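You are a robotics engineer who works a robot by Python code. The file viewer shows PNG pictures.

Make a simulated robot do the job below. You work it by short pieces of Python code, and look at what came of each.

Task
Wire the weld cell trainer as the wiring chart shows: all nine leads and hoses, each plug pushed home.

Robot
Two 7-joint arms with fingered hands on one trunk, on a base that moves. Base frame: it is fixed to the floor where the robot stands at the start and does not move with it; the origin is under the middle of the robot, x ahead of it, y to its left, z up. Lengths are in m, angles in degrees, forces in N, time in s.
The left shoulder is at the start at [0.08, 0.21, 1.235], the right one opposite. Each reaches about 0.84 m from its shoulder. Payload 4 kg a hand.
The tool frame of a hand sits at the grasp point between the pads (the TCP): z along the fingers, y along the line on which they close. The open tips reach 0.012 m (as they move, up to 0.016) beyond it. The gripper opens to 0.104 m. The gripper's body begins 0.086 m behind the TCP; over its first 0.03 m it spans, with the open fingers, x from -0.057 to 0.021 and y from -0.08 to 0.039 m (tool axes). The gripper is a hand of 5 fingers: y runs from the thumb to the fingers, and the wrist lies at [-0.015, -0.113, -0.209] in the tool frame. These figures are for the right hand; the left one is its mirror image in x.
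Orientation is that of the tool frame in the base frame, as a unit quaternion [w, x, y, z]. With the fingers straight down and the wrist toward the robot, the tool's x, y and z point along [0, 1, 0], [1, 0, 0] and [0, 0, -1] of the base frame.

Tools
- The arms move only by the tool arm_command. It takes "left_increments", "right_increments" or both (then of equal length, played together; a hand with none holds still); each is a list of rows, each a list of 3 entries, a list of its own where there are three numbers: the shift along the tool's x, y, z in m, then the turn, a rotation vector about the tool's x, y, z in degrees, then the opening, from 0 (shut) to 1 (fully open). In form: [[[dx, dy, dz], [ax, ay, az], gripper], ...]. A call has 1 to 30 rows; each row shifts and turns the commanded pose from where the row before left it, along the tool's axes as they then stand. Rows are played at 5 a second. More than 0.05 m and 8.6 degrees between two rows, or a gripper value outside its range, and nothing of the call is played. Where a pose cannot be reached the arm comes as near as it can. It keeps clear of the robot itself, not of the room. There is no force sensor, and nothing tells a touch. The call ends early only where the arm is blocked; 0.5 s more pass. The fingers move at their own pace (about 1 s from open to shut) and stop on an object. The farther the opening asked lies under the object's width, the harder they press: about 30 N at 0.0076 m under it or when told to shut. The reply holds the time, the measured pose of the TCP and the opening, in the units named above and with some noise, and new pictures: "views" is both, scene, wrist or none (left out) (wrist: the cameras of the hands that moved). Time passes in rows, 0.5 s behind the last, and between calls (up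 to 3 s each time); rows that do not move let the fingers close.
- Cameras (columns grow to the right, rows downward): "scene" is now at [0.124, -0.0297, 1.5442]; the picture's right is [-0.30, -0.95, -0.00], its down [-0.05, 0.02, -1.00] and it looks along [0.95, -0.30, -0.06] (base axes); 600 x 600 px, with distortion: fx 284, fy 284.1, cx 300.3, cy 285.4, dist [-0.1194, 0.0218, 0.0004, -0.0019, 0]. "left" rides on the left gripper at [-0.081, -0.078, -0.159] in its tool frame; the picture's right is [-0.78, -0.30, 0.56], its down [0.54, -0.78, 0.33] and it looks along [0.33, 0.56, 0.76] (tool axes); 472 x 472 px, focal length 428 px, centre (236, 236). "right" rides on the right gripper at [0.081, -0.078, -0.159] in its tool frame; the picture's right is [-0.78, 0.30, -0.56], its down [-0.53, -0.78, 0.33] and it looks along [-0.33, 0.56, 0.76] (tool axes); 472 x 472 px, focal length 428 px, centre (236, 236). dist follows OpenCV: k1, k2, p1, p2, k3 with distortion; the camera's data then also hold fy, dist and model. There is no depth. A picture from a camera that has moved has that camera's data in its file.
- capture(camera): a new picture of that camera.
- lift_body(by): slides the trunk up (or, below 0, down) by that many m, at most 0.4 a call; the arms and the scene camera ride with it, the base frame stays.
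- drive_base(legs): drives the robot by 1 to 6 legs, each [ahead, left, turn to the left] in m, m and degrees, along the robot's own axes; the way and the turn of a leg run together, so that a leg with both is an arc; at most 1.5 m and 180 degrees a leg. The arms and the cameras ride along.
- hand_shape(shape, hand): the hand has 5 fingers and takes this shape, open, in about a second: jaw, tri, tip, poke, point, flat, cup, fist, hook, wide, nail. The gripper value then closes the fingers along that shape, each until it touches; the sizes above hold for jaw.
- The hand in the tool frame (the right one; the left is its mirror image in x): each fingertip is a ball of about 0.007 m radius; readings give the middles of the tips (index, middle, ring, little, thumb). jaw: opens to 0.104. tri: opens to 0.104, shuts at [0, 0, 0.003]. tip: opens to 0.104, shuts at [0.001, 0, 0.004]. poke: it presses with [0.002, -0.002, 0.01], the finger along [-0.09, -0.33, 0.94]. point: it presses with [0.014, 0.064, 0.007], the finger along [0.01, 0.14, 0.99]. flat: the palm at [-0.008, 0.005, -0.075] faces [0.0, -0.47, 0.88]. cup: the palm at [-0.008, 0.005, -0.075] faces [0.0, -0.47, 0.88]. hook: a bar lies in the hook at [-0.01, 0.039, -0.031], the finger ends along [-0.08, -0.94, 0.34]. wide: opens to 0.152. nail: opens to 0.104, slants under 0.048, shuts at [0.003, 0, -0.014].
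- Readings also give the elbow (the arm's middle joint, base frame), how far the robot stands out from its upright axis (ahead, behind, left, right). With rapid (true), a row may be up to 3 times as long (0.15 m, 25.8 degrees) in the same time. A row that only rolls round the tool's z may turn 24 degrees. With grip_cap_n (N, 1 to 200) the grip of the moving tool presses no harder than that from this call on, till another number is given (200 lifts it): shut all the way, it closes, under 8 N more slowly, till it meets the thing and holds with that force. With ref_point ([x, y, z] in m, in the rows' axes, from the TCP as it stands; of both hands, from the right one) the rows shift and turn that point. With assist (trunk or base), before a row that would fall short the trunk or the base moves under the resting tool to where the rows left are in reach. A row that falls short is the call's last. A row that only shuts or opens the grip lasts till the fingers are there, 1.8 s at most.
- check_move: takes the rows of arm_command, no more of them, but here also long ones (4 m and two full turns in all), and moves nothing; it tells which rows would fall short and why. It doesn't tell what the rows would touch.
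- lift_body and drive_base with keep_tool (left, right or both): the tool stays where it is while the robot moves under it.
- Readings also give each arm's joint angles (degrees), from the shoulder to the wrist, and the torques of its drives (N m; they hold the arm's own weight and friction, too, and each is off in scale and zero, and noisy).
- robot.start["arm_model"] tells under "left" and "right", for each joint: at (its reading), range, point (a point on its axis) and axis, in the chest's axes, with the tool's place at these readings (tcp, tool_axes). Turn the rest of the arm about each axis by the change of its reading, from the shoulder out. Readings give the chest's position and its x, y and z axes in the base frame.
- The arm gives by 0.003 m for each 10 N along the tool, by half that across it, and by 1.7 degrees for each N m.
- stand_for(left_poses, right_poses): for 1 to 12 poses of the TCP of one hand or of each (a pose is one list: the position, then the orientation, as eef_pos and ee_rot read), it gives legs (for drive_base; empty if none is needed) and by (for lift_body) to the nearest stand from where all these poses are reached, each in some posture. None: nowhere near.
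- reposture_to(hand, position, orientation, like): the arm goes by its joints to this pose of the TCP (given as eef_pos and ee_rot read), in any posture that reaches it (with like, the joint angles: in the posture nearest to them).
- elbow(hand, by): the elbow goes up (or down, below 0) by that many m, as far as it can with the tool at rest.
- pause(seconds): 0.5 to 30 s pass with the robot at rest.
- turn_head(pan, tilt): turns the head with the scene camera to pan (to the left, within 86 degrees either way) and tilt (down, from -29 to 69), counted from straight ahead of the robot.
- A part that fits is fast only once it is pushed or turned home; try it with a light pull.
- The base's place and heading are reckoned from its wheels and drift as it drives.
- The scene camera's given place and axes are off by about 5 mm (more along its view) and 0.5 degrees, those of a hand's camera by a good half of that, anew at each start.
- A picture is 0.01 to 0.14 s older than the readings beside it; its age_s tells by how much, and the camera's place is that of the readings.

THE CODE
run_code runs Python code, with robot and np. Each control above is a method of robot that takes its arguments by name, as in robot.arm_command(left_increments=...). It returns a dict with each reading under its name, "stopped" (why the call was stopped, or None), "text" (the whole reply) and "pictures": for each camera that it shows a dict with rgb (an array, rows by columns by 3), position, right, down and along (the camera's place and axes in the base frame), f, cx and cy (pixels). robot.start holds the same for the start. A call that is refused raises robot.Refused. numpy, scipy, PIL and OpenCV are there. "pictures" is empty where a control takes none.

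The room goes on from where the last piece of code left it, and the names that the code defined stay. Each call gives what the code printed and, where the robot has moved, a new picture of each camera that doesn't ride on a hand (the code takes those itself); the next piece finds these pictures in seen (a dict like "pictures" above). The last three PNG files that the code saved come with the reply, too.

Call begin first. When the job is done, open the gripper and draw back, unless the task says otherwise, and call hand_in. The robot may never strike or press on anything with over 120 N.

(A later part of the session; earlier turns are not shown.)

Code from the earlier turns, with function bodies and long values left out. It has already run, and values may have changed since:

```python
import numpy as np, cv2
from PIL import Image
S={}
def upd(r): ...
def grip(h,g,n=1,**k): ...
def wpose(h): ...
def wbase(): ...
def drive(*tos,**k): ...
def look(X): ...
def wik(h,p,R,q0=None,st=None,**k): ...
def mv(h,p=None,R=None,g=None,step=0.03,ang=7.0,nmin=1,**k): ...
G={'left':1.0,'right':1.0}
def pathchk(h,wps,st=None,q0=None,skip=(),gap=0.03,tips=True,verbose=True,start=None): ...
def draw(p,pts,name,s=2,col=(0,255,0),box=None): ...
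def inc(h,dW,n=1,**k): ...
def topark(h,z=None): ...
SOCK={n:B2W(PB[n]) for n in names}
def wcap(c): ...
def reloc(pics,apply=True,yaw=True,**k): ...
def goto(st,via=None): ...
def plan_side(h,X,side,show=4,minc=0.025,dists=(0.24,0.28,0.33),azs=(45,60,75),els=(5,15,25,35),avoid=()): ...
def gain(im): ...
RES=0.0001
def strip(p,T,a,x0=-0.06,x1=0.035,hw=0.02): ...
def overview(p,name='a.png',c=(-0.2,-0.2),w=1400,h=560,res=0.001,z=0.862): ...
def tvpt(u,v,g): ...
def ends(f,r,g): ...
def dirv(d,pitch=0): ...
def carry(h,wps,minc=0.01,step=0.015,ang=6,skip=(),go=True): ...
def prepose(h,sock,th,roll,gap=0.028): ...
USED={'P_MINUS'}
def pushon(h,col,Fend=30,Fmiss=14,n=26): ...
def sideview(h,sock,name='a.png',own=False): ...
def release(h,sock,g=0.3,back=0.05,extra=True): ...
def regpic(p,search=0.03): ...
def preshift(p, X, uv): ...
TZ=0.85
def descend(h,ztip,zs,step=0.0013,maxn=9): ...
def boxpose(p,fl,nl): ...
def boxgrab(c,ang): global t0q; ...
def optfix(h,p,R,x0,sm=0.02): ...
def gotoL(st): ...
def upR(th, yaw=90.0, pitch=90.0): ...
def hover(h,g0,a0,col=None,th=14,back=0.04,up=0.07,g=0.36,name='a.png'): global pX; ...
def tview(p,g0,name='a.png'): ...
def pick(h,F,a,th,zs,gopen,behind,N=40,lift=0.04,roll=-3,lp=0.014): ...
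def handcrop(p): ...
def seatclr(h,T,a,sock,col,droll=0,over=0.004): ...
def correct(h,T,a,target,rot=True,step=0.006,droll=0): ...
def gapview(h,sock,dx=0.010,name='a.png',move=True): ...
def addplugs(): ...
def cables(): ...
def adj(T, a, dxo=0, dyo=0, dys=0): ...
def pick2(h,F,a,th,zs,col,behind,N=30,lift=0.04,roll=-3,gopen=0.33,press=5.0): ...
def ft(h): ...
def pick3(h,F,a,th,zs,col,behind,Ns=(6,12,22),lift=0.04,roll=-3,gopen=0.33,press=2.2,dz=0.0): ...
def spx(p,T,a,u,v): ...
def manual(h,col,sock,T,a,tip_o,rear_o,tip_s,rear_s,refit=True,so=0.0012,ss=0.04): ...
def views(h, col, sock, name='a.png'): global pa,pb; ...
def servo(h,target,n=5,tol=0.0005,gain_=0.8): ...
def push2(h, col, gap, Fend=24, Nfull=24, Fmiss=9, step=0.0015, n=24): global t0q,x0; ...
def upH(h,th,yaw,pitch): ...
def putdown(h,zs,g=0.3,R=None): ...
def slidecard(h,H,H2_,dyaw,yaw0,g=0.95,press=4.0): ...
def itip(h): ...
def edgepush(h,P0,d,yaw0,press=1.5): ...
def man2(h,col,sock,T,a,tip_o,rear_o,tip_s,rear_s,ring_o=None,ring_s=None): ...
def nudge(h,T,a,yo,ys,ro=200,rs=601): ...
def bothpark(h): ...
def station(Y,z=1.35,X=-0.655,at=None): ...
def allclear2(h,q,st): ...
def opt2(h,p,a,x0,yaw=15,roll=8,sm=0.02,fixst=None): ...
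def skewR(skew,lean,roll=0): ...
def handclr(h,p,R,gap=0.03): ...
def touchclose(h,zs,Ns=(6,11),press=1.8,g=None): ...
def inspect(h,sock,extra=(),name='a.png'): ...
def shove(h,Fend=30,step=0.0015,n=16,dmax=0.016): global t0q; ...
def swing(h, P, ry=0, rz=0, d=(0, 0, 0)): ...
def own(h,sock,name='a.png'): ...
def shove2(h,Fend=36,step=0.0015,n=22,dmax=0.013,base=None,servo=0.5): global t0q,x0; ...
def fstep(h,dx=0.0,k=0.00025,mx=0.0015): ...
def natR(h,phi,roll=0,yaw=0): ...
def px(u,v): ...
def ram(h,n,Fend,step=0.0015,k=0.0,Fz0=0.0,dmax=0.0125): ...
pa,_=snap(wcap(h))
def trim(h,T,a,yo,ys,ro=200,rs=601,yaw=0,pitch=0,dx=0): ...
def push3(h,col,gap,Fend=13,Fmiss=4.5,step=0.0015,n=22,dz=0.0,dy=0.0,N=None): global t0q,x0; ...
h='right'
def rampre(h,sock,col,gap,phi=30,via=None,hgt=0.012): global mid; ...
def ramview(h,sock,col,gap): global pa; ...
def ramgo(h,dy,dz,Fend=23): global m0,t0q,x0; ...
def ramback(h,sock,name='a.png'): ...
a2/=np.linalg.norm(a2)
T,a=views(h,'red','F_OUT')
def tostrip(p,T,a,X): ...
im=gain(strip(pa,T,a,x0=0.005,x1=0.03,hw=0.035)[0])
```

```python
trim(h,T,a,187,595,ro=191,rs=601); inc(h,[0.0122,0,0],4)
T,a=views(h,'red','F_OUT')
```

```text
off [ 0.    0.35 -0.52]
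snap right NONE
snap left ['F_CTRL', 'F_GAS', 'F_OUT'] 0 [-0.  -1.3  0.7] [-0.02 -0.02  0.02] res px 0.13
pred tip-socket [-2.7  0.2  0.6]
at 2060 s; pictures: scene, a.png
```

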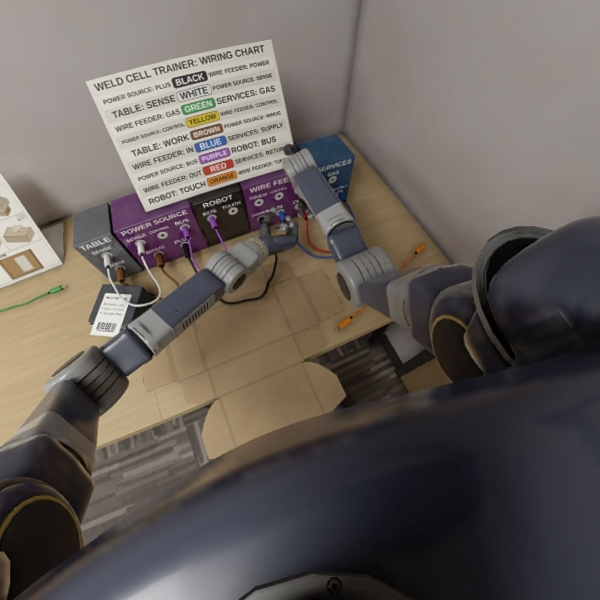

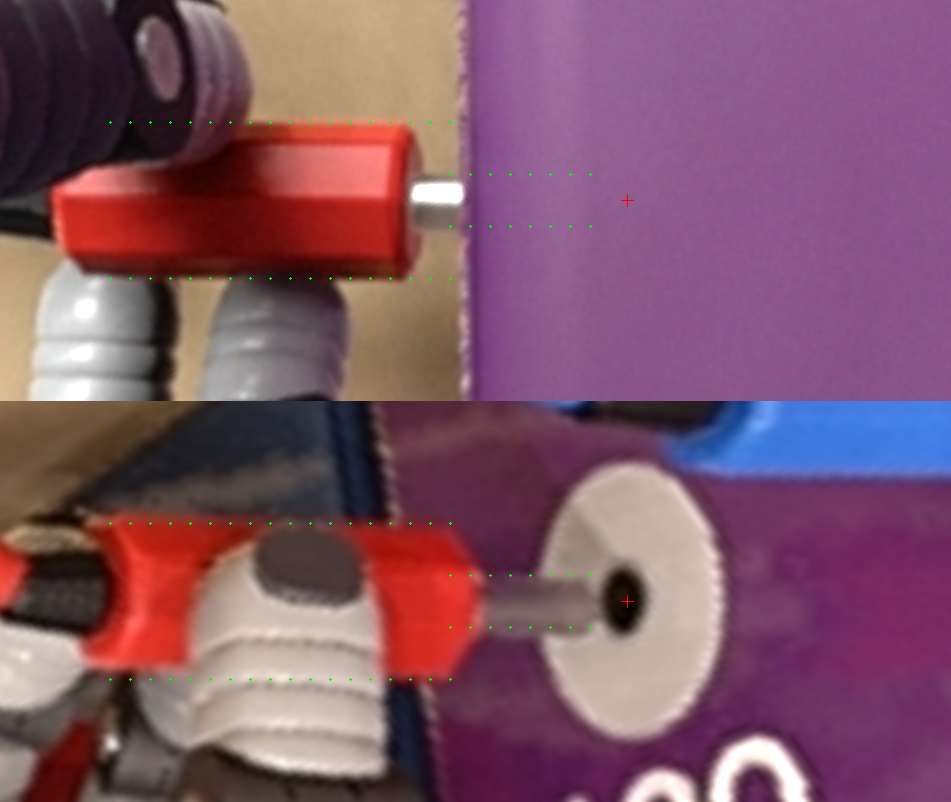

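```python
ok=push3(h,'red',0.003,dz=-0.0004,Fend=14)
sideview(h,'F_OUT')
```

```text
-2:-3.3|-0,-0,0  0:-0.4|0,-0,-0  2:1.6|-0,-0,0  3:2.9|0,-0,0  5:2.5|2,-0,0  6:4.0|3,-0,0  8:6.3|4,-0,0  9:7.8|3,-0,0  10:9.3|3,-1,-0  12:9.8|5,-0,-1  13:10.0|7,0,-1  15:11.1|7,0,-0  16:13.3|9,-0,-1  18:12.6|10,-0,-1  20:13.3|10,0,-0  21:19.1|5,-1,1  23:19.1|6,-1,0  24:20.0|8,-0,1
[[9.1, 8.1, 2.9], [-10.5, 8.3, 3.2], [0.6, -11.7, 3.2]]
at 2070 s; pictures: scene, a.png
```

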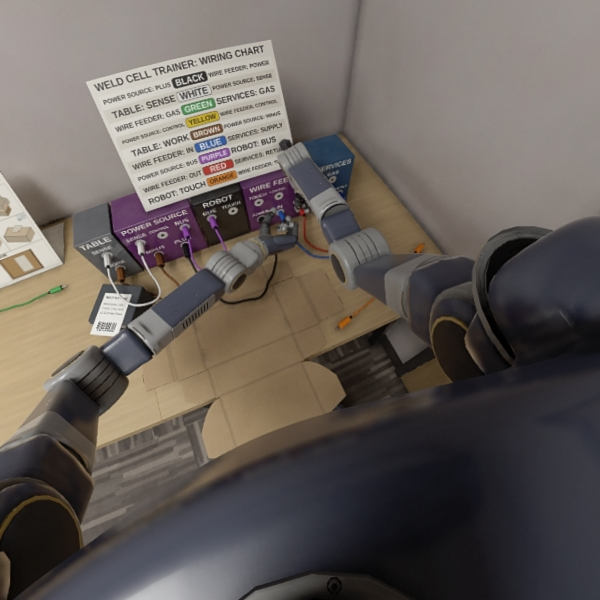

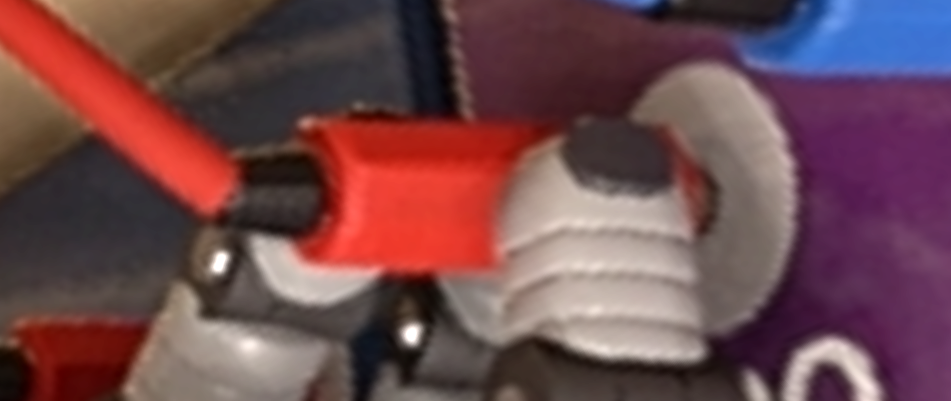

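```python
inc(h,[-0.003,0,0]); G[h]=0.26; grip(h,0.26); R=wpose(h)[1]; inc(h,[-0.008,0,0],2); inc(h,-R[:,2]*0.03+[-0.012,0,0],4); inc(h,[-0.02,0,0.015],2)
inspect(h,'F_OUT',extra=('left',),name='b.png')
inc('left',[-0.05,0.05,0.06],3); topark('left')
rampre(h,'F_OUT','red',0.005,via=[(np.array([-0.09,-0.512,0.97]),wpose(h)[1])])
```

```text
snap right NONE
path left err 0.1332 clear (0.071, 'other', 12) margin 1 q [106. -38. -93. 119. -33. -75. -25.]
left [9.9, 30.0, 0.3, 105.5, 0.2, -92.4, -0.2] [-0.1124  0.0487  1.1115]
path right err 0.0002 clear (0.038, 'pl_F_IN', 0) margin 18 q [ 37.  10. -25.  75.  38. -21. -36.]
end err [-2.1  0.7  2.1] 0.4 width 0.0299 [33.9, 9.6, -21.9, 76.0, 35.4, -21.6, -35.0]
snap right ['F_CTRL', 'F_GAS', 'F_IN'] 0 [0.8 0.8 0.6] [ 0.02 -0.    0.02] res px 0.06
tips [-0.0476 -0.001   0.0126]
at 2086 s; pictures: scene, b.png, a.png
```

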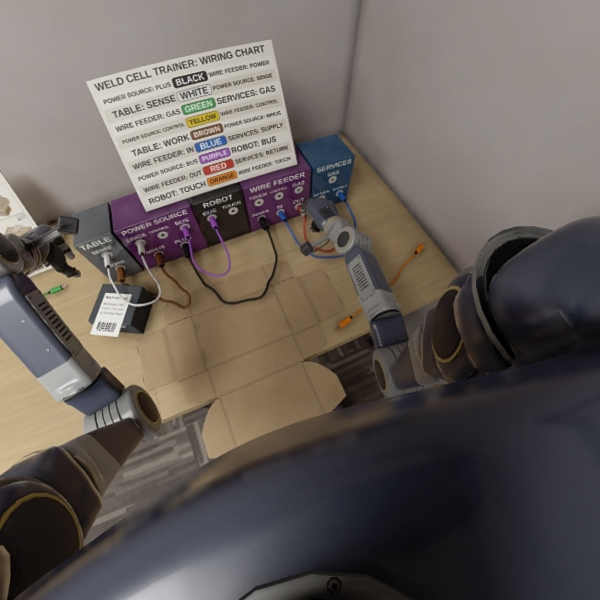

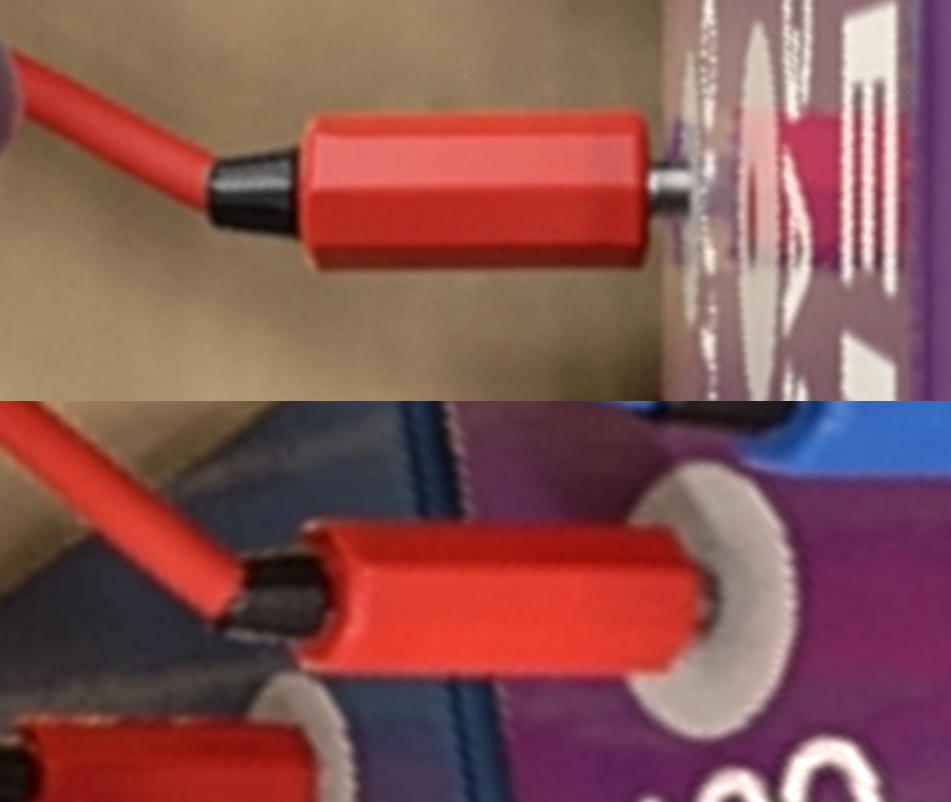

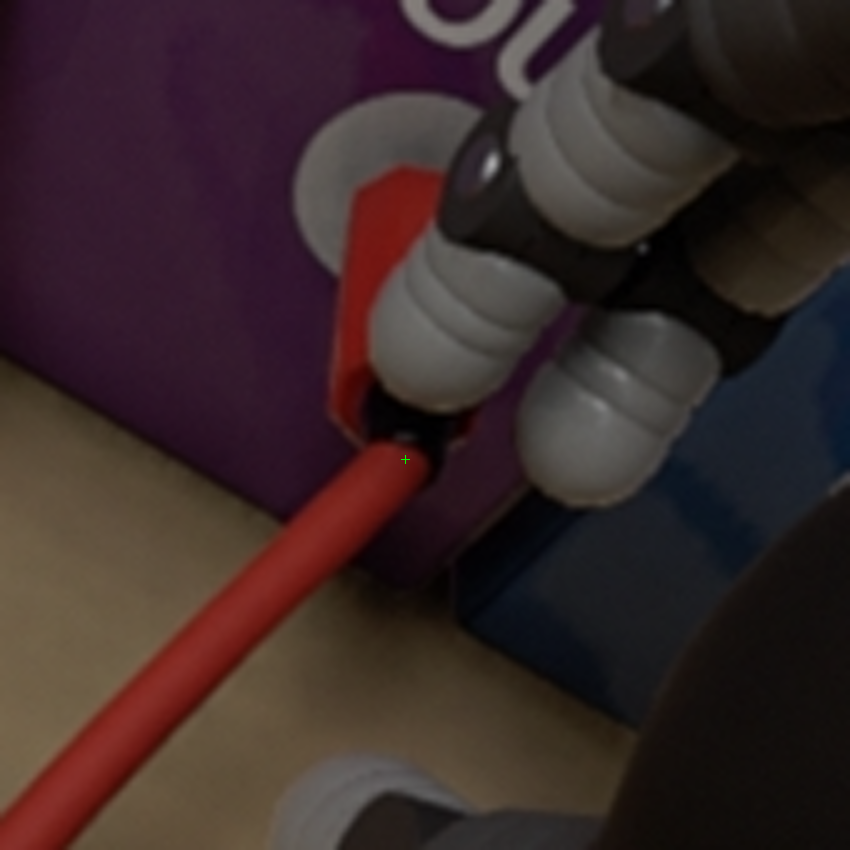

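```python
ramgo(h,0.0022,-0.008); ramview(h,'F_OUT','red',0.0)
ramback(h,'F_OUT','b.png')
```

```text
[ 1.6 -1.4 -1.4] [-0.031  -0.5108  0.9048]
[ 1.5 -0.  -0. ] d [ 1.6 -0.2  0.4] tips [ 1.1 -0.1  0.7] F [ 2. -0. -0.] [9, 22, 4] [-9, 20, 4]
[1.5 0.  0. ] d [1.6 0.1 0.4] tips [ 0.6 -0.6  1.6] F [ 5.  0. -1.] [8, 21, 3] [-9, 21, 3]
[ 1.5 -0.   0. ] d [1.8 0.3 0.2] tips [ 1.7 -0.4  0.3] F [14. -0. -4.] [8, 22, 4] [-9, 21, 4]
[1.5 0.  0. ] d [3.3 0.  0. ] tips [3.3 0.6 0.6] F [ 9.  1. -0.] [10, 22, 4] [-8, 21, 4]
[ 1.5 -0.   0. ] d [3.7 1.2 0.1] tips [4.1 0.  0.6] F [13.  0. -2.] [8, 22, 4] [-10, 22, 4]
[ 1.5 -0.   0. ] d [ 5.  -0.3  0. ] tips [ 5.6 -1.   0.6] F [15.  0. -2.] [9, 22, 4] [-10, 22, 4]
[ 1.5 -0.   0. ] d [5.2 0.6 1.1] tips [4.6 0.7 1.7] F [14.  0. -1.] [9, 21, 4] [-8, 21, 3]
[ 1.5 -0.   0. ] d [5.2 1.  1.5] tips [4.7 0.2 2.1] F [18. -0. -2.] [8, 21, 4] [-9, 21, 3]
[1.5 0.  0. ] d [5.5 1.1 1.5] tips [4.8 0.9 2.5] F [19.  0. -2.] [10, 21, 3] [-9, 21, 3]
[ 1.5 -0.   0. ] d [6.1 0.8 1.1] tips [5.5 0.2 0.8] F [25. -0. -4.] [8, 21, 4] [-9, 20, 4]
snap right ['F_CTRL'] 0 [-0.1 -0.2 -0.6] [-0.01 -0.01 -0.  ] res px 0.01
tips [-0.0418  0.0008  0.0045]
path right err 0.0002 clear (0.039, 'pl_S_RETURN', 1) margin 28 q [  9.  39.  -8.  61. -17. -87.  93.]
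end err [-1.2  1.7 -0.5] 0.2 width 0.0315 [8.7, 38.7, -8.1, 62.1, -17.0, -88.1, 93.1]
at 2104 s; pictures: scene, a.png, b.png
```

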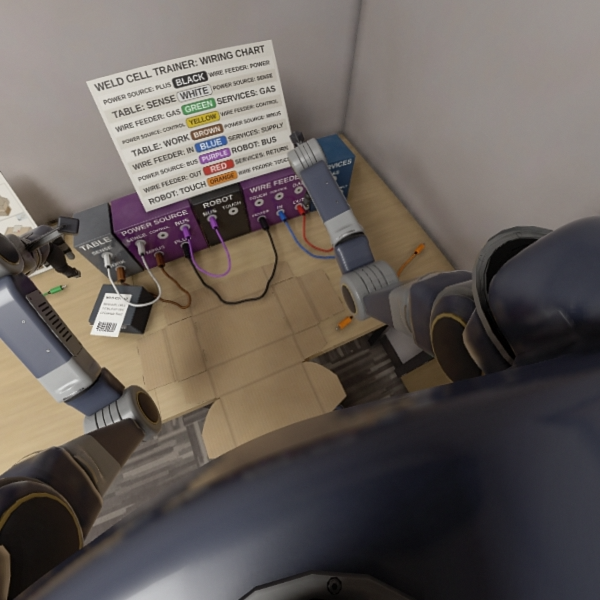

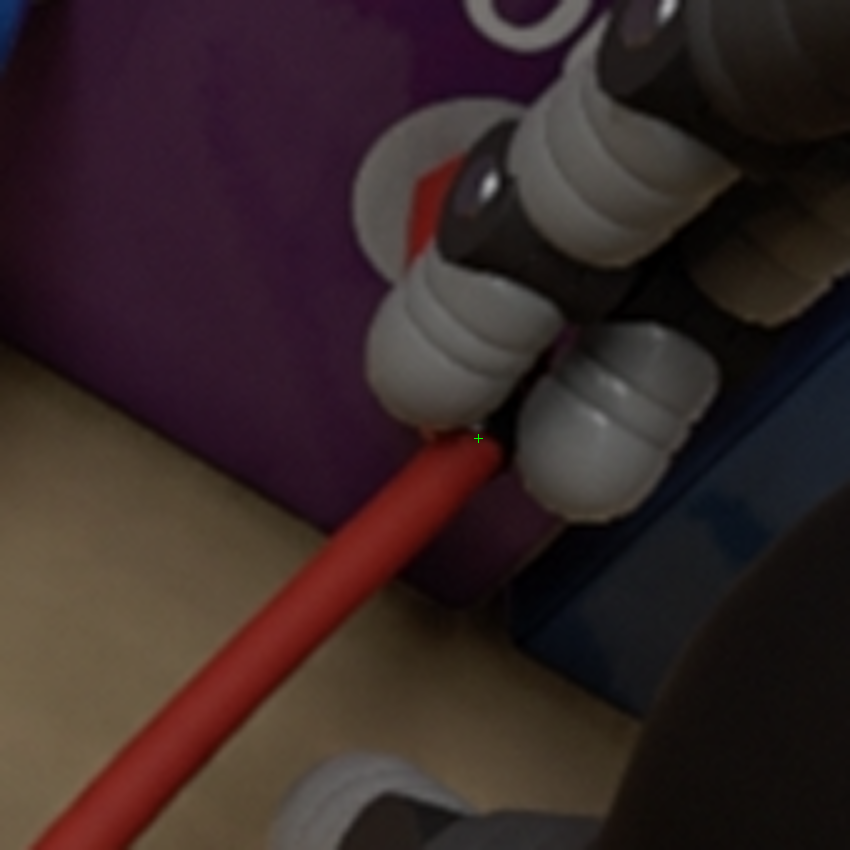

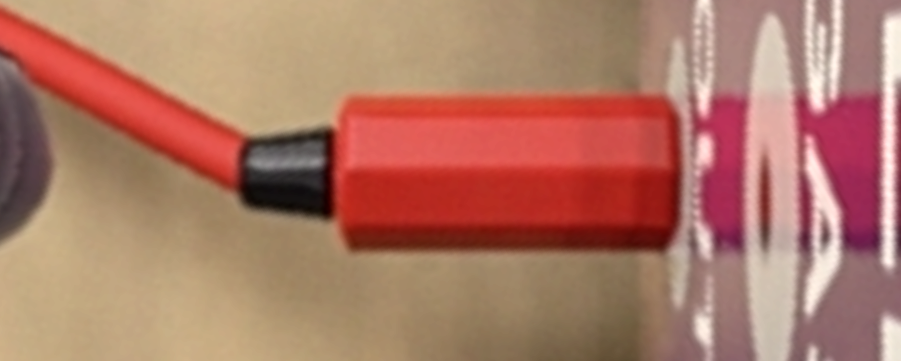

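```python
USED.add('F_OUT'); addplugs()
inc(h,[-0.05,0.0,0.05],3); topark(h)
goto([-0.73,-0.33,0,1.35])
upd(robot.hand_shape(shape='tip',hand=h)); G[h]=0.33; grip(h,0.33,grip_cap_n=10)
g0=np.array([-0.371,-0.475,TZ+0.0083]); hover(h,g0,dirv(103),th=16,g=0.33)
```

```text
path right err 0.0 clear (0.089, 'trainer', 3) margin 16 q [ 25.  31. -19. 105.   6. -92.   8.]
right [11.2, 29.8, -1.3, 105.7, 0.5, -92.2, 0.5] [-0.1139 -0.5046  1.1107]
base [-0.7261 -0.3299  0.2212]
reloc n 11 d [0.1 1.2 0.1] yaw 0.06 rms px 0.08
base [-0.7259 -0.3303  0.2659] 0.126
path right err 0.0 clear (0.064, 'table', 1) margin 23 q [ 15. -14.   4. 112.  33. -73. -29.]
at 2119 s; pictures: scene, a.png
```

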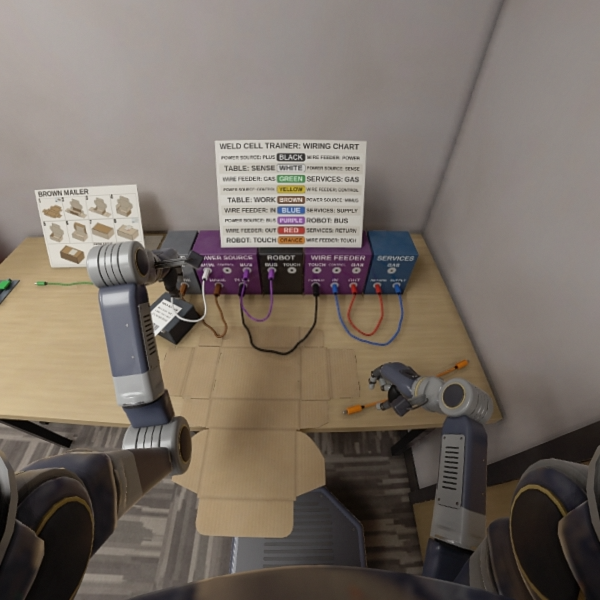

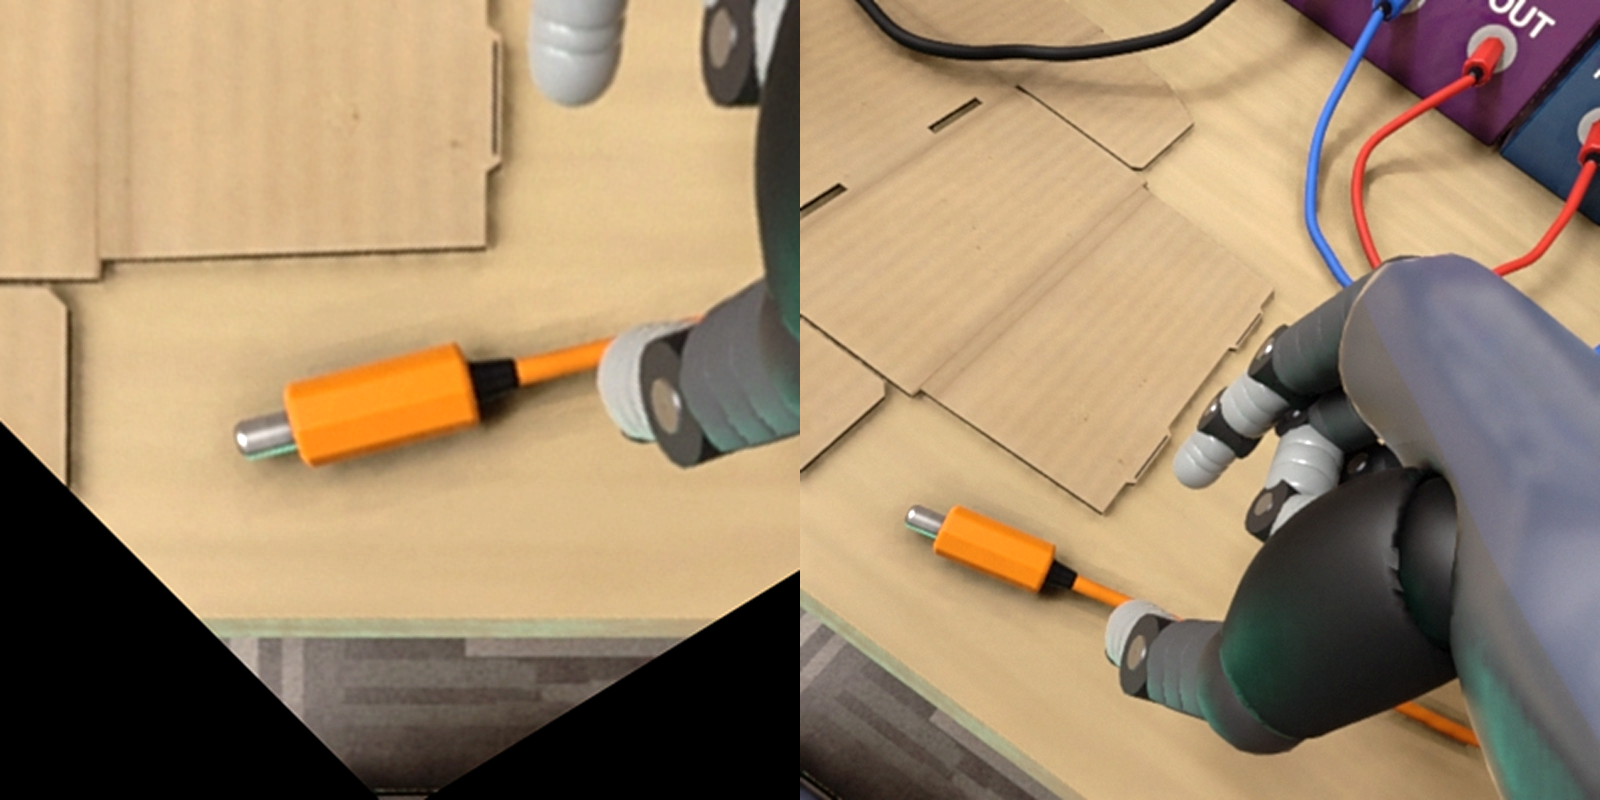

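```python
F_,a_=ends((294,425),(469,384),g0)
pick3(h,F_,a_,16,TZ,'orange',0.021,Ns=(6,11),press=1.8,roll=-1,gopen=0.29)
st2=(-0.84,-0.36,0,1.35)
w1=(np.array([-0.32,-0.58,1.05]),upH(h,16,65,35)); e,w,q=pathchk(h,[w1],start=wpose(h),skip=('table',))
q2,e=wik(h,*w1,q,st2); print(e,q2.round(0))
w2=(np.array([-0.27,-0.64,1.20]),upH(h,16,30,65)); w3=(np.array([-0.27,-0.66,1.30]),upH(h,16,15,80)); pathchk(h,[w2,w3],st=st2,q0=q2,start=w1);
```

```text
front [-0.3761 -0.4539  0.8583] len 0.0359 dir 103.2
path right err 0.0 clear (0.221, 'rwall', 24) margin 36 q [ 12. -20.  -2. 109.  30. -61. -27.]
0.8638|0.0 0.8616|0.7 0.8598|0.9 0.8601|0.1 0.8597|-2.0 0.8594|-3.5 tips [0.8594 0.9046 0.8597]
6 0.0077 [[0.9, 10.1, 4.8], [-8.2, -4.2, -54.7], [0.4, -16.3, 2.5]] [0.8585 0.9129 0.8601] [ 0.8 -0.2 -2.2]
11 0.0065 [[1.0, 9.9, 4.8], [-8.2, -1.5, -60.0], [0.0, -15.1, 2.7]] [0.8587 0.9184 0.86  ] [ 0.7  0.  -2.3]
lifted 0.008 [[2.0, 11.1, 4.7], [-8.2, -2.3, -58.2], [1.1, -14.6, 3.2]]
path right err 0.0 clear (0.094, 'card', 2) margin 29 q [ 29. -10.  14. 118.  54. -77.   4.]
1.6075568650811153e-05 [ 21.   6.   3. 104.  42. -66.  17.]
path right err 0.0002 clear (0.132, 'rwall', 24) margin 29 q [  3.  12.   4. 118. -24. -38. 111.]
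at 2129 s; pictures: scene, a.png
```

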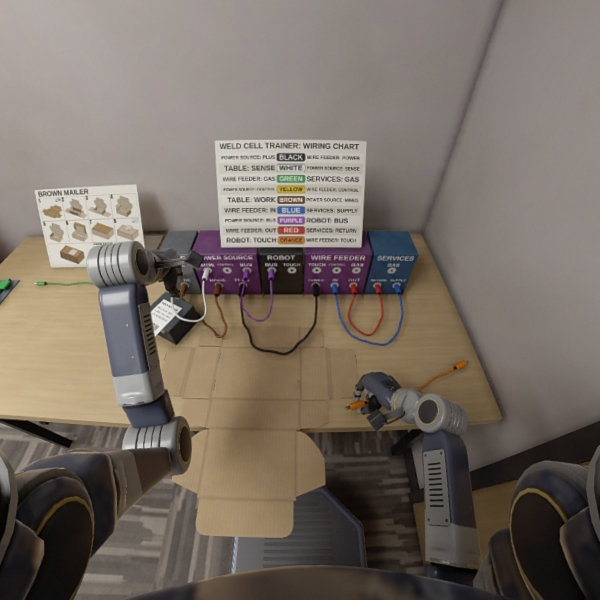

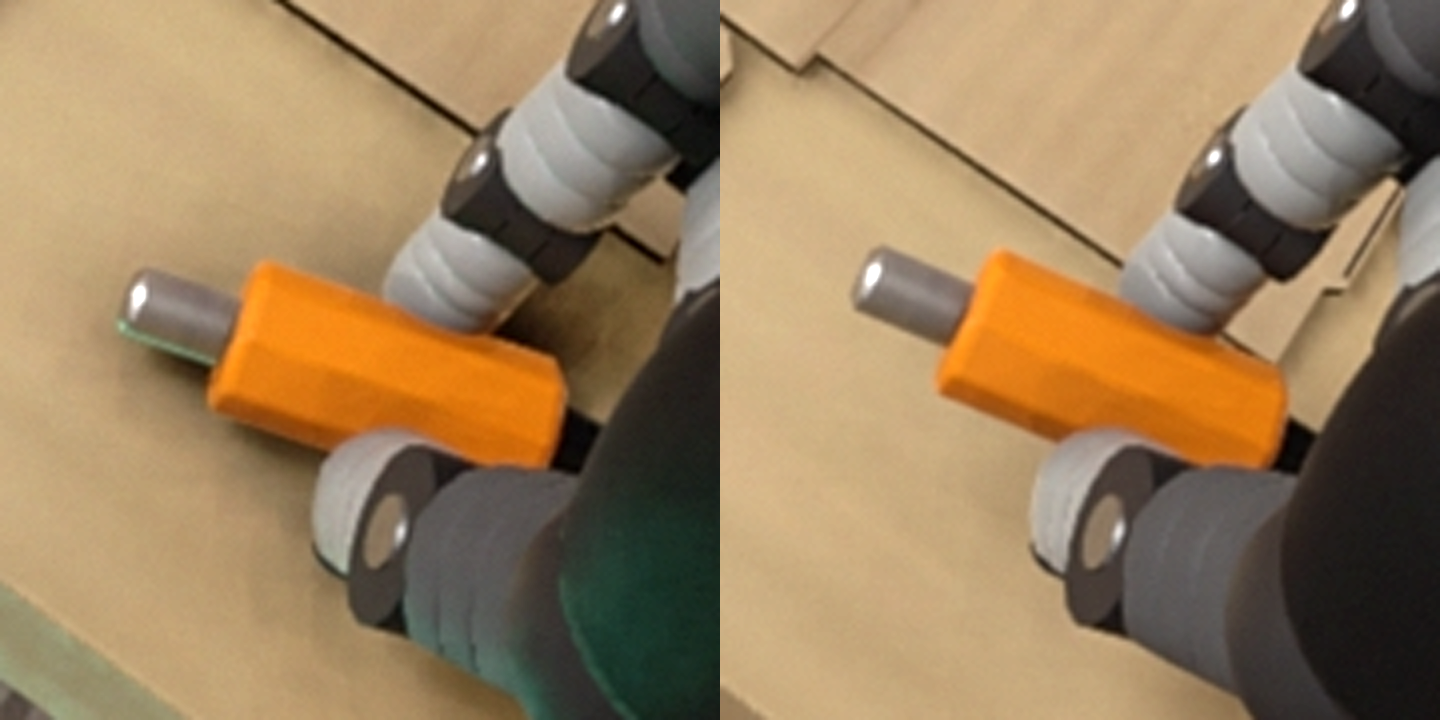

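```python
carry(h,[w1],skip=('table',),step=0.012,ang=4); print(ft(h)); A=handcrop(wcap(h))
drive([-0.84,-0.36,0],keep_tool='right'); print(ft(h),wpose(h)[0])
carry(h,[w2,w3],skip=('table',),step=0.01,ang=4); upd(robot.pause(seconds=1.0)); print(ft(h)); B=handcrop(wcap(h))
Image.fromarray(np.hstack([A,B])).save('a.png'); p=look([-0.27,-0.55,0.98]); draw(p,[np.r_[wpose(h)[0][:2],TZ]],'b.png',s=2);
```

```text
path right err 0.0 clear (0.094, 'card', 2) margin 29 q [ 29. -10.  14. 118.  54. -77.   4.]
end err [ 0.5 -0.4  0.3] 0.3 width 0.0092 [28.2, -10.5, 14.4, 118.3, 54.5, -76.8, 4.2]
[[2.0, 11.1, 4.7], [-8.0, -2.3, -56.1], [-0.3, -15.0, 3.5]]
base [-0.8409 -0.361  -0.0341]
[[2.0, 11.1, 4.7], [-8.0, -2.3, -56.1], [-0.3, -15.0, 3.5]] [-0.3194 -0.5801  1.05  ]
path right err 0.0002 clear (0.133, 'rwall', 24) margin 30 q [  1.  13.   7. 117. -24. -37. 110.]
end err [-0.4  1.4  0. ] 0.1 width 0.0092 [0.0, 12.6, 7.3, 118.3, -24.3, -38.0, 110.4]
[[2.0, 11.1, 4.7], [-8.0, -2.3, -56.1], [-0.3, -15.0, 3.5]]
at 2146 s; pictures: scene, a.png, b.png
```

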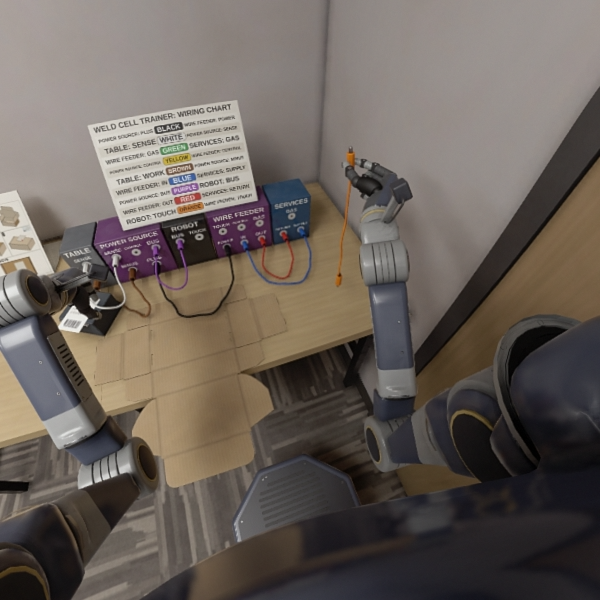

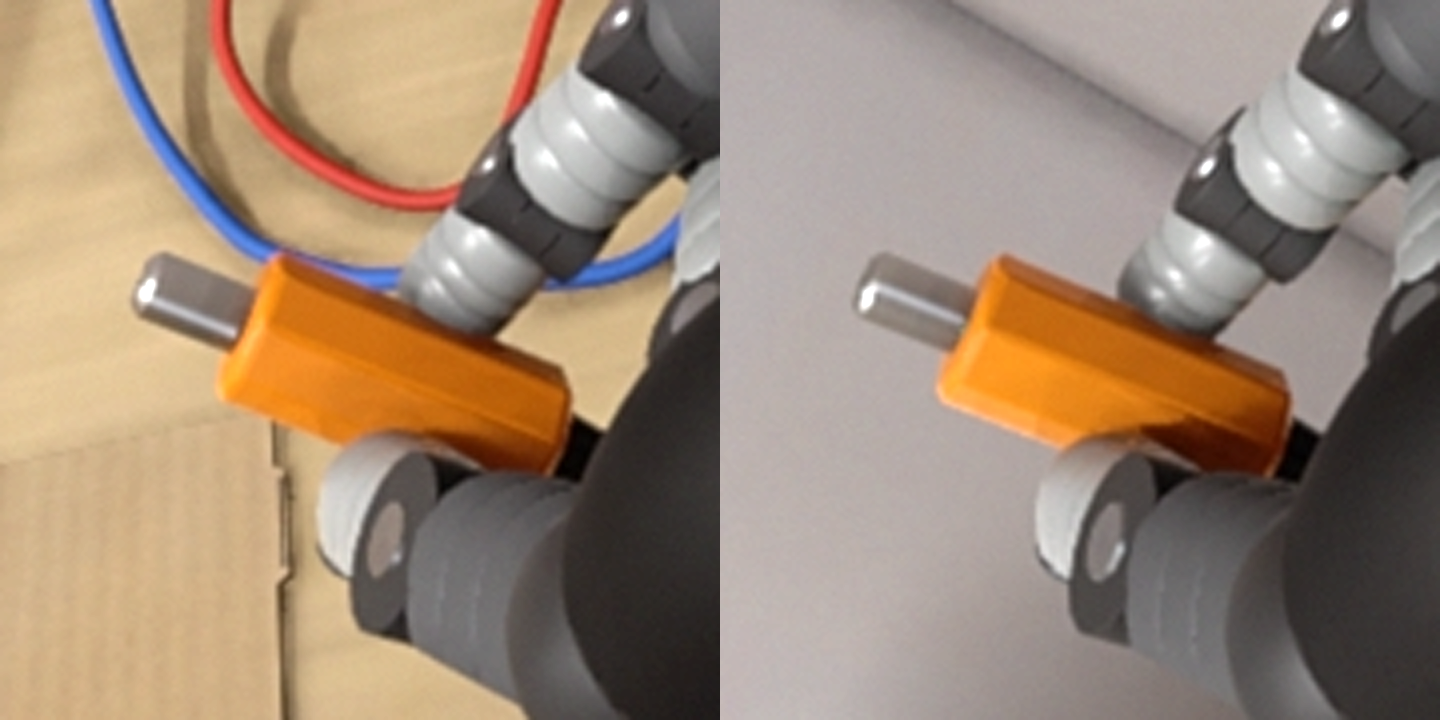

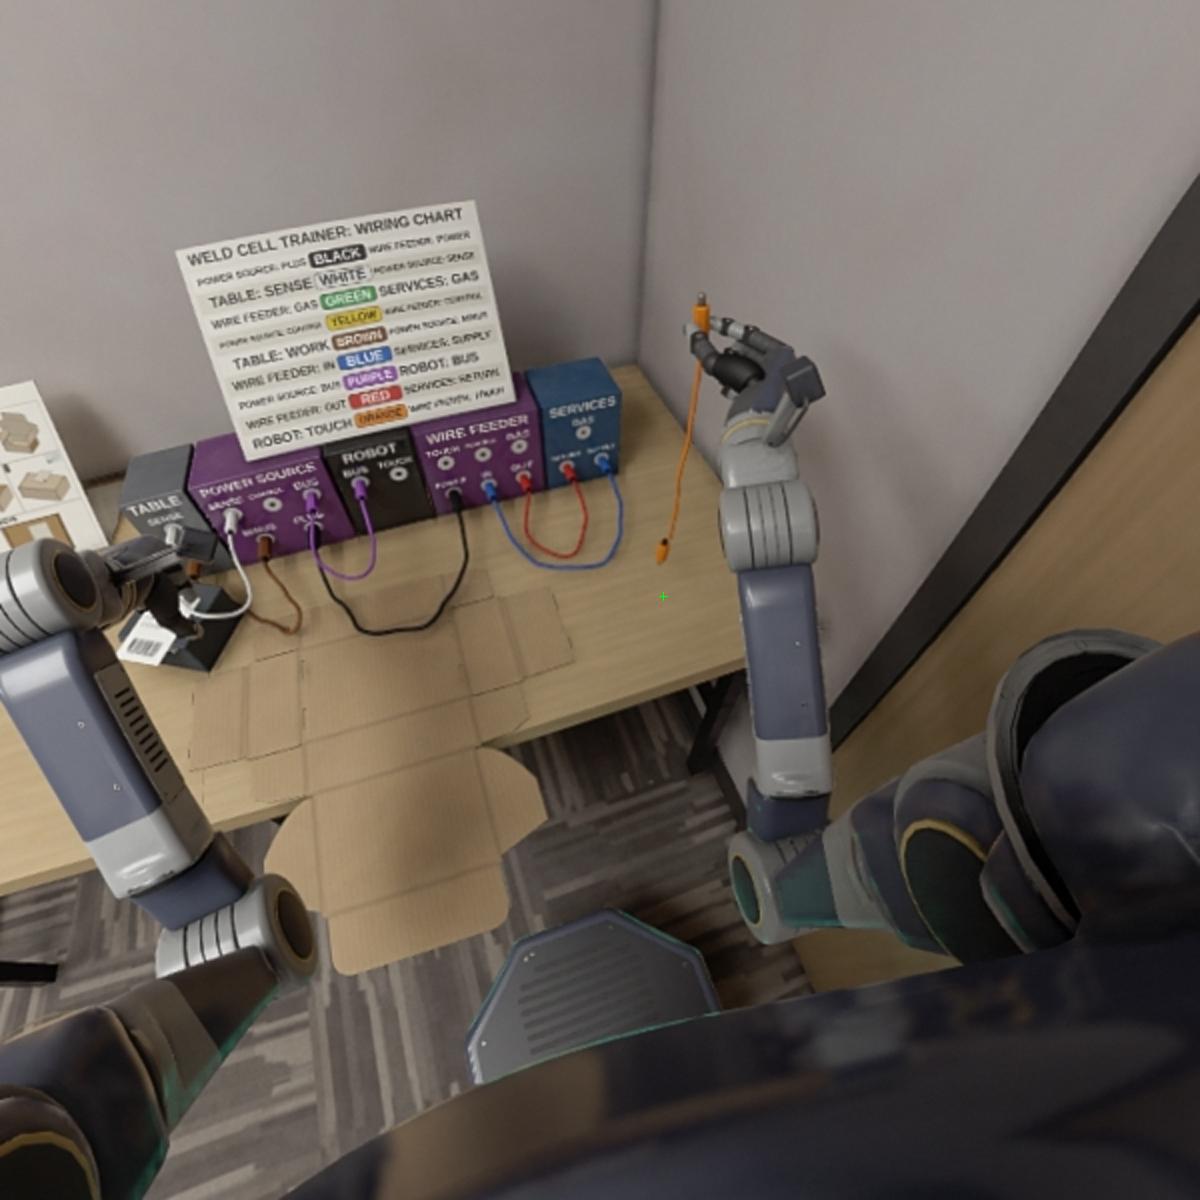

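```python
drive([-0.835,-0.05,0]); p=look([-0.0,-0.2,0.95]); reloc([p]); print(wbase(),wpose(h)[0])
carry(h,[(np.array([-0.272,-0.27,1.295]),upH(h,16,20,80))],skip=('table',),step=0.008,ang=4); upd(robot.pause(seconds=3.0))
wps=[(np.array([-0.272,-0.275,1.245]),upH(h,16,20,80)),(np.array([-0.272,-0.32,1.20]),upH(h,16,15,75)),(np.array([-0.25,-0.37,1.13]),upH(h,16,8,55)),(np.array([-0.19,-0.385,1.06]),upH(h,16,0,30))]
carry(h,wps,skip=('table',),step=0.008,ang=4); print(ft(h))
Image.fromarray(handcrop(wcap(h))).save('a.png'); p=look([-0.2,-0.3,0.87]); overview(p,'b.png',c=(-0.2,-0.32),w=1100,h=700,res=0.0008);
```

```text
base [-0.8315 -0.057   0.1659]
reloc n 9 d [ 0.8 -2.9 -0.3] yaw 0.1 rms px 0.09
[-0.8318 -0.0526  0.0658] [-0.265  -0.3515  1.3   ]
path right err 0.0 clear (0.153, 'card', 46) margin 28 q [-10.  10.   3. 119. -38. -41. 122.]
end err [-0.1 -0.8  0.6] 0.4 width 0.0092 [-9.9, 9.9, 2.9, 120.2, -38.1, -41.3, 121.3]
path right err 0.0001 clear (0.151, 'card', 46) margin 29 q [ -5.  29.   8.  80. -42. -66. 104.]
end err [ 2.3  1.8 -0.7] 0.5 width 0.0093 [-5.1, 28.4, 8.3, 81.2, -41.7, -66.1, 103.7]
[[1.9, 10.3, 3.4], [-8.0, -2.3, -56.1], [-0.3, -15.7, 3.5]]
at 2171 s; pictures: scene, a.png, b.png
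```

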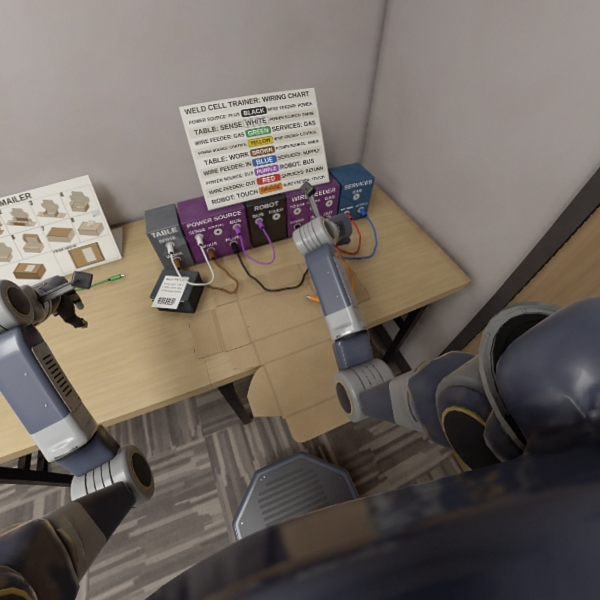

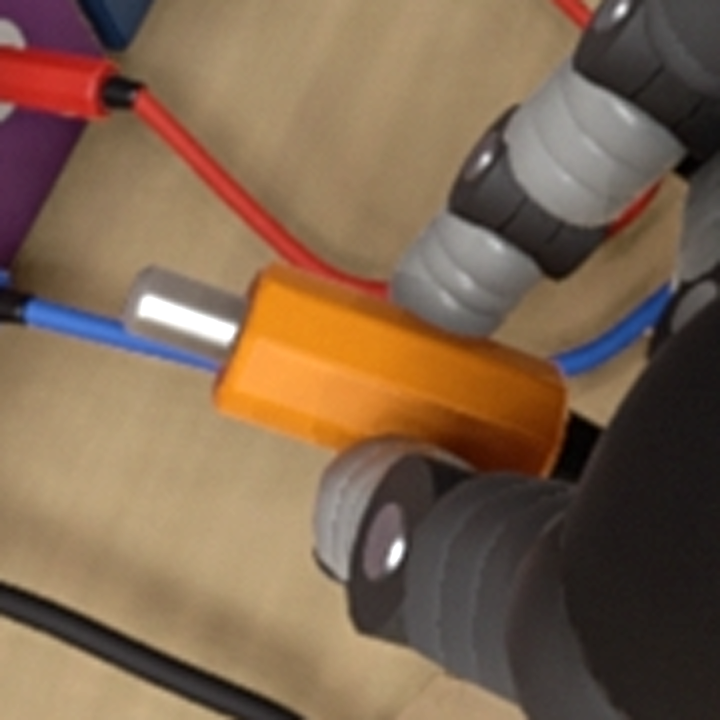

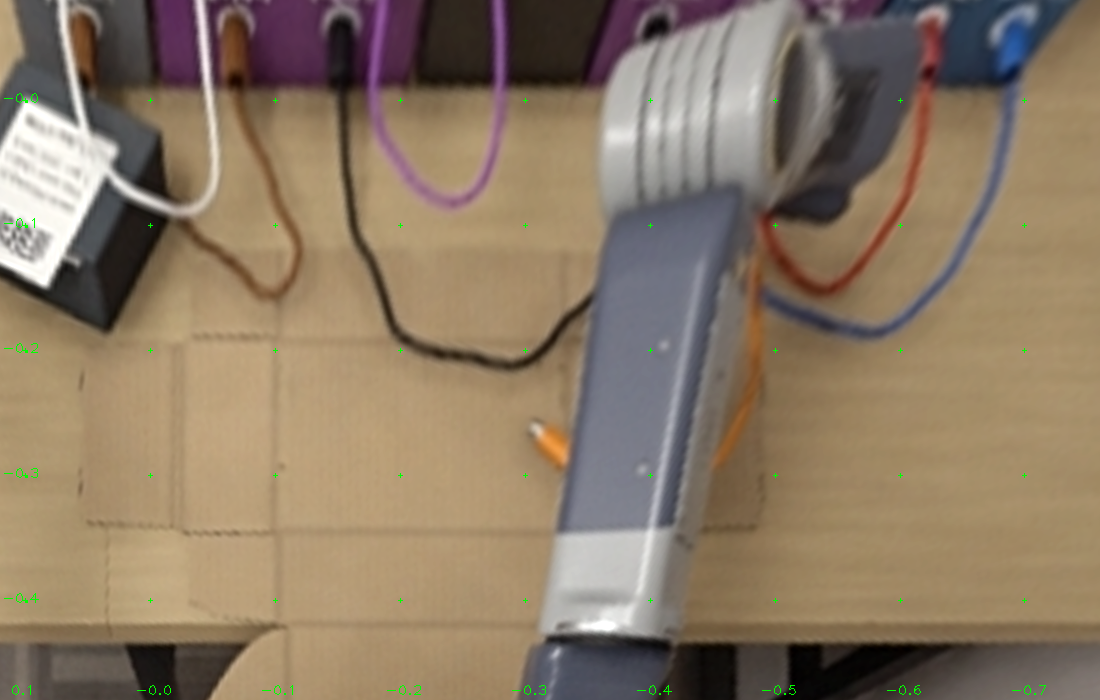

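```python
drive([-0.70,-0.085,0],keep_tool='right'); drive([-0.657,-0.09,0],keep_tool='right')
p=look([0,-0.2,0.93]); reloc([p]); print(wbase(),wpose(h)[0],ft(h),S[h+'_joint angles'])
pi_,Ri=prepose(h,'F_TOUCH',16,15,gap=0.035)
carry(h,[(pi_+[-0.03,0.0,0.015],Ri),(pi_,Ri)],skip=('table','card'),step=0.01,ang=4)
print(ft(h))
sv=plan_side('left',SOCK['F_TOUCH']-[0.03,0,0],1,avoid=cables(),els=(5,15,25),azs=(50,60,70),minc=0.028)
Image.fromarray(handcrop(wcap(h))).save('a.png')
```

```text
base [-0.7031 -0.0871 -0.3342]
base [-0.6606 -0.0895 -0.2342]
reloc n 11 d [-0.2 -0.3 -0.1] yaw 0.04 rms px 0.06
[-0.6603 -0.0887 -0.2761] [-0.1921 -0.3821  1.0599] [[2.3, 11.3, 5.0], [-8.0, -2.3, -56.1], [1.1, -15.1, 4.2]] [-12.5, -4.1, 4.8, 118.4, -43.3, -77.2, 109.2]
path right err 0.0 clear (0.046, 'pl_F_POWER', 1) margin 23 q [ -2.  38.  11.  66. -28. -87.  87.]
end err [2.7 0.1 0.4] 0.4 width 0.0069 [-2.4, 38.1, 11.4, 66.4, -27.4, -87.0, 87.1]
[[2.3, 11.3, 5.0], [-8.0, -2.3, -56.1], [1.1, -15.1, 4.2]]
4.1 (0.28, 50, 5, 100) [ -3.  46. -67.  53.  26.   5. -49.] (0.029, 'other', 3)
4.41 (0.33, 60, 5, 160) [  9.  39. -79.  69. -11.   1. -76.] (0.049, 'other', 1)
4.42 (0.33, 60, 5, 140) [  12.   49.  -89.   68.   47.    5. -102.] (0.05, 'other', 12)
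4.45 (0.33, 60, 5, -180) [-68.  23.  48.  68.  66. -34. 126.] (0.055, 'other', 1)
at 2182 s; pictures: scene, a.png
```

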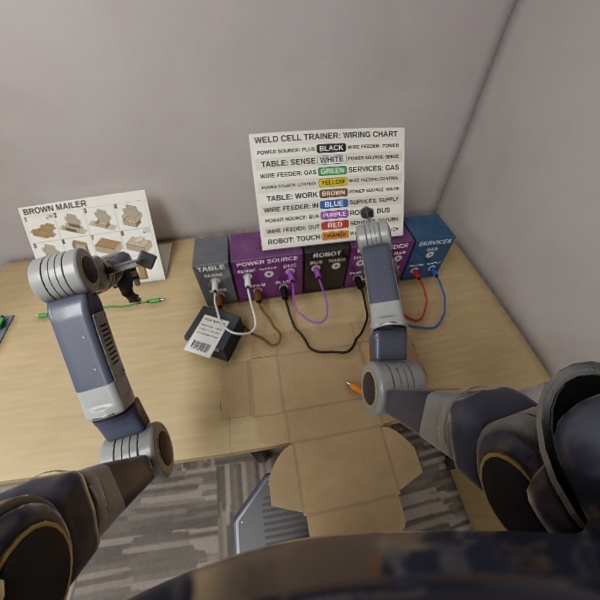

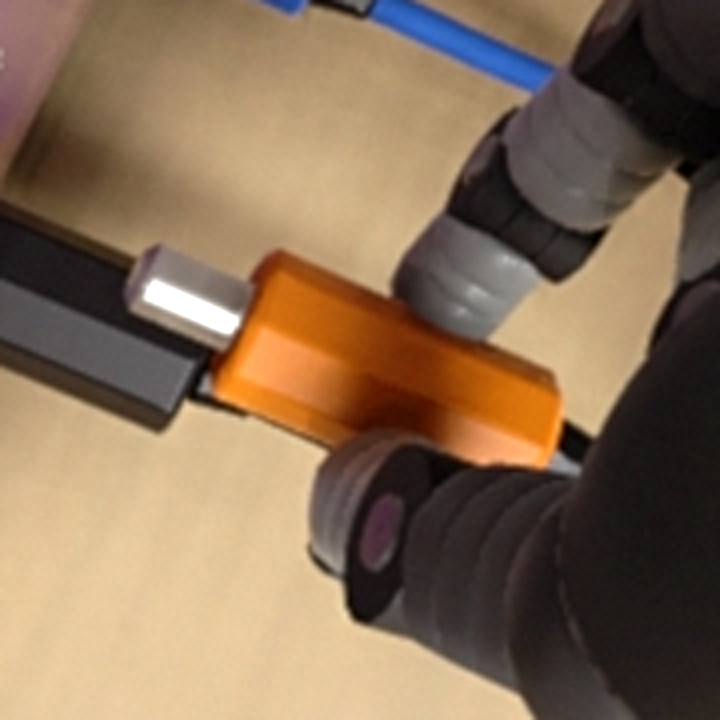

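```python
mv('left',sv[1][4],sv[1][5],g=0.3)
T,a=views(h,'orange','F_TOUCH')
```

```text
snap right ['F_CTRL'] 1 [ 2.6 -1.9  0.8] [ 0.03 -0.02  0.  ] res px 0.03
snap left ['F_TOUCH', 'S_GAS'] 1 [-0.  -0.5  0.2] [-0.24  0.01 -0.02] res px 0.36
pred tip-socket [-35.5  -2.7   0. ]
at 2188 s; pictures: scene, a.png
```

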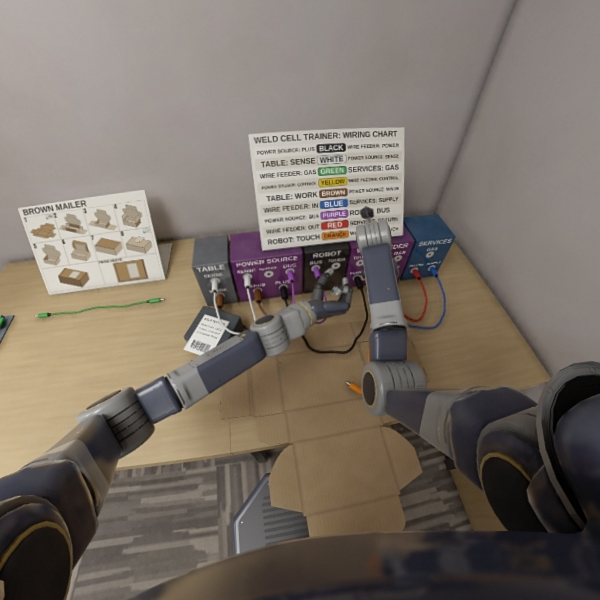

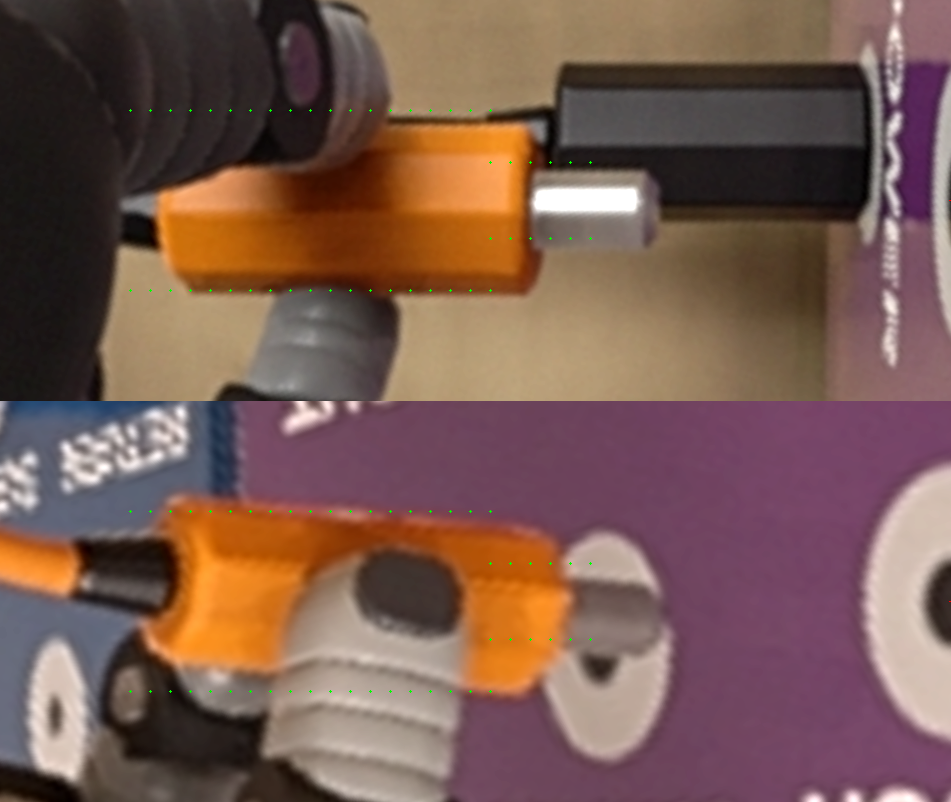

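```python
T,a=man2(h,'orange','F_TOUCH',T,a,(657,209),(165,206),(660,620),(170,577))
seatclr(h,T,a,'F_TOUCH','orange')
correct(h,T,a,SOCK['F_TOUCH']-[0.014,0,0])
T,a=views(h,'orange','F_TOUCH')
```

```text
len 0.0495 res px 0.7 1.6 tip-socket [-29.6  -0.5   1.9] yaw,pitch [0.1 4.8]
droll 0 err 0.0 [ -0.  52.  11.  45. -29. -84.  89.] {'chart': (0.042, 8), 'trainer': (0.009, 3), 'table': (0.123, 4)} (0.046, 'pl_F_POWER', 1)
snap right NONE
snap left ['F_TOUCH', 'S_GAS'] 0 [ 0.3 -0.7  1.1] [-0.08  0.03  0.01] res px 0.17
pred tip-socket [-11.9   1.    1.7]
at 2189 s; pictures: scene, a.png
```

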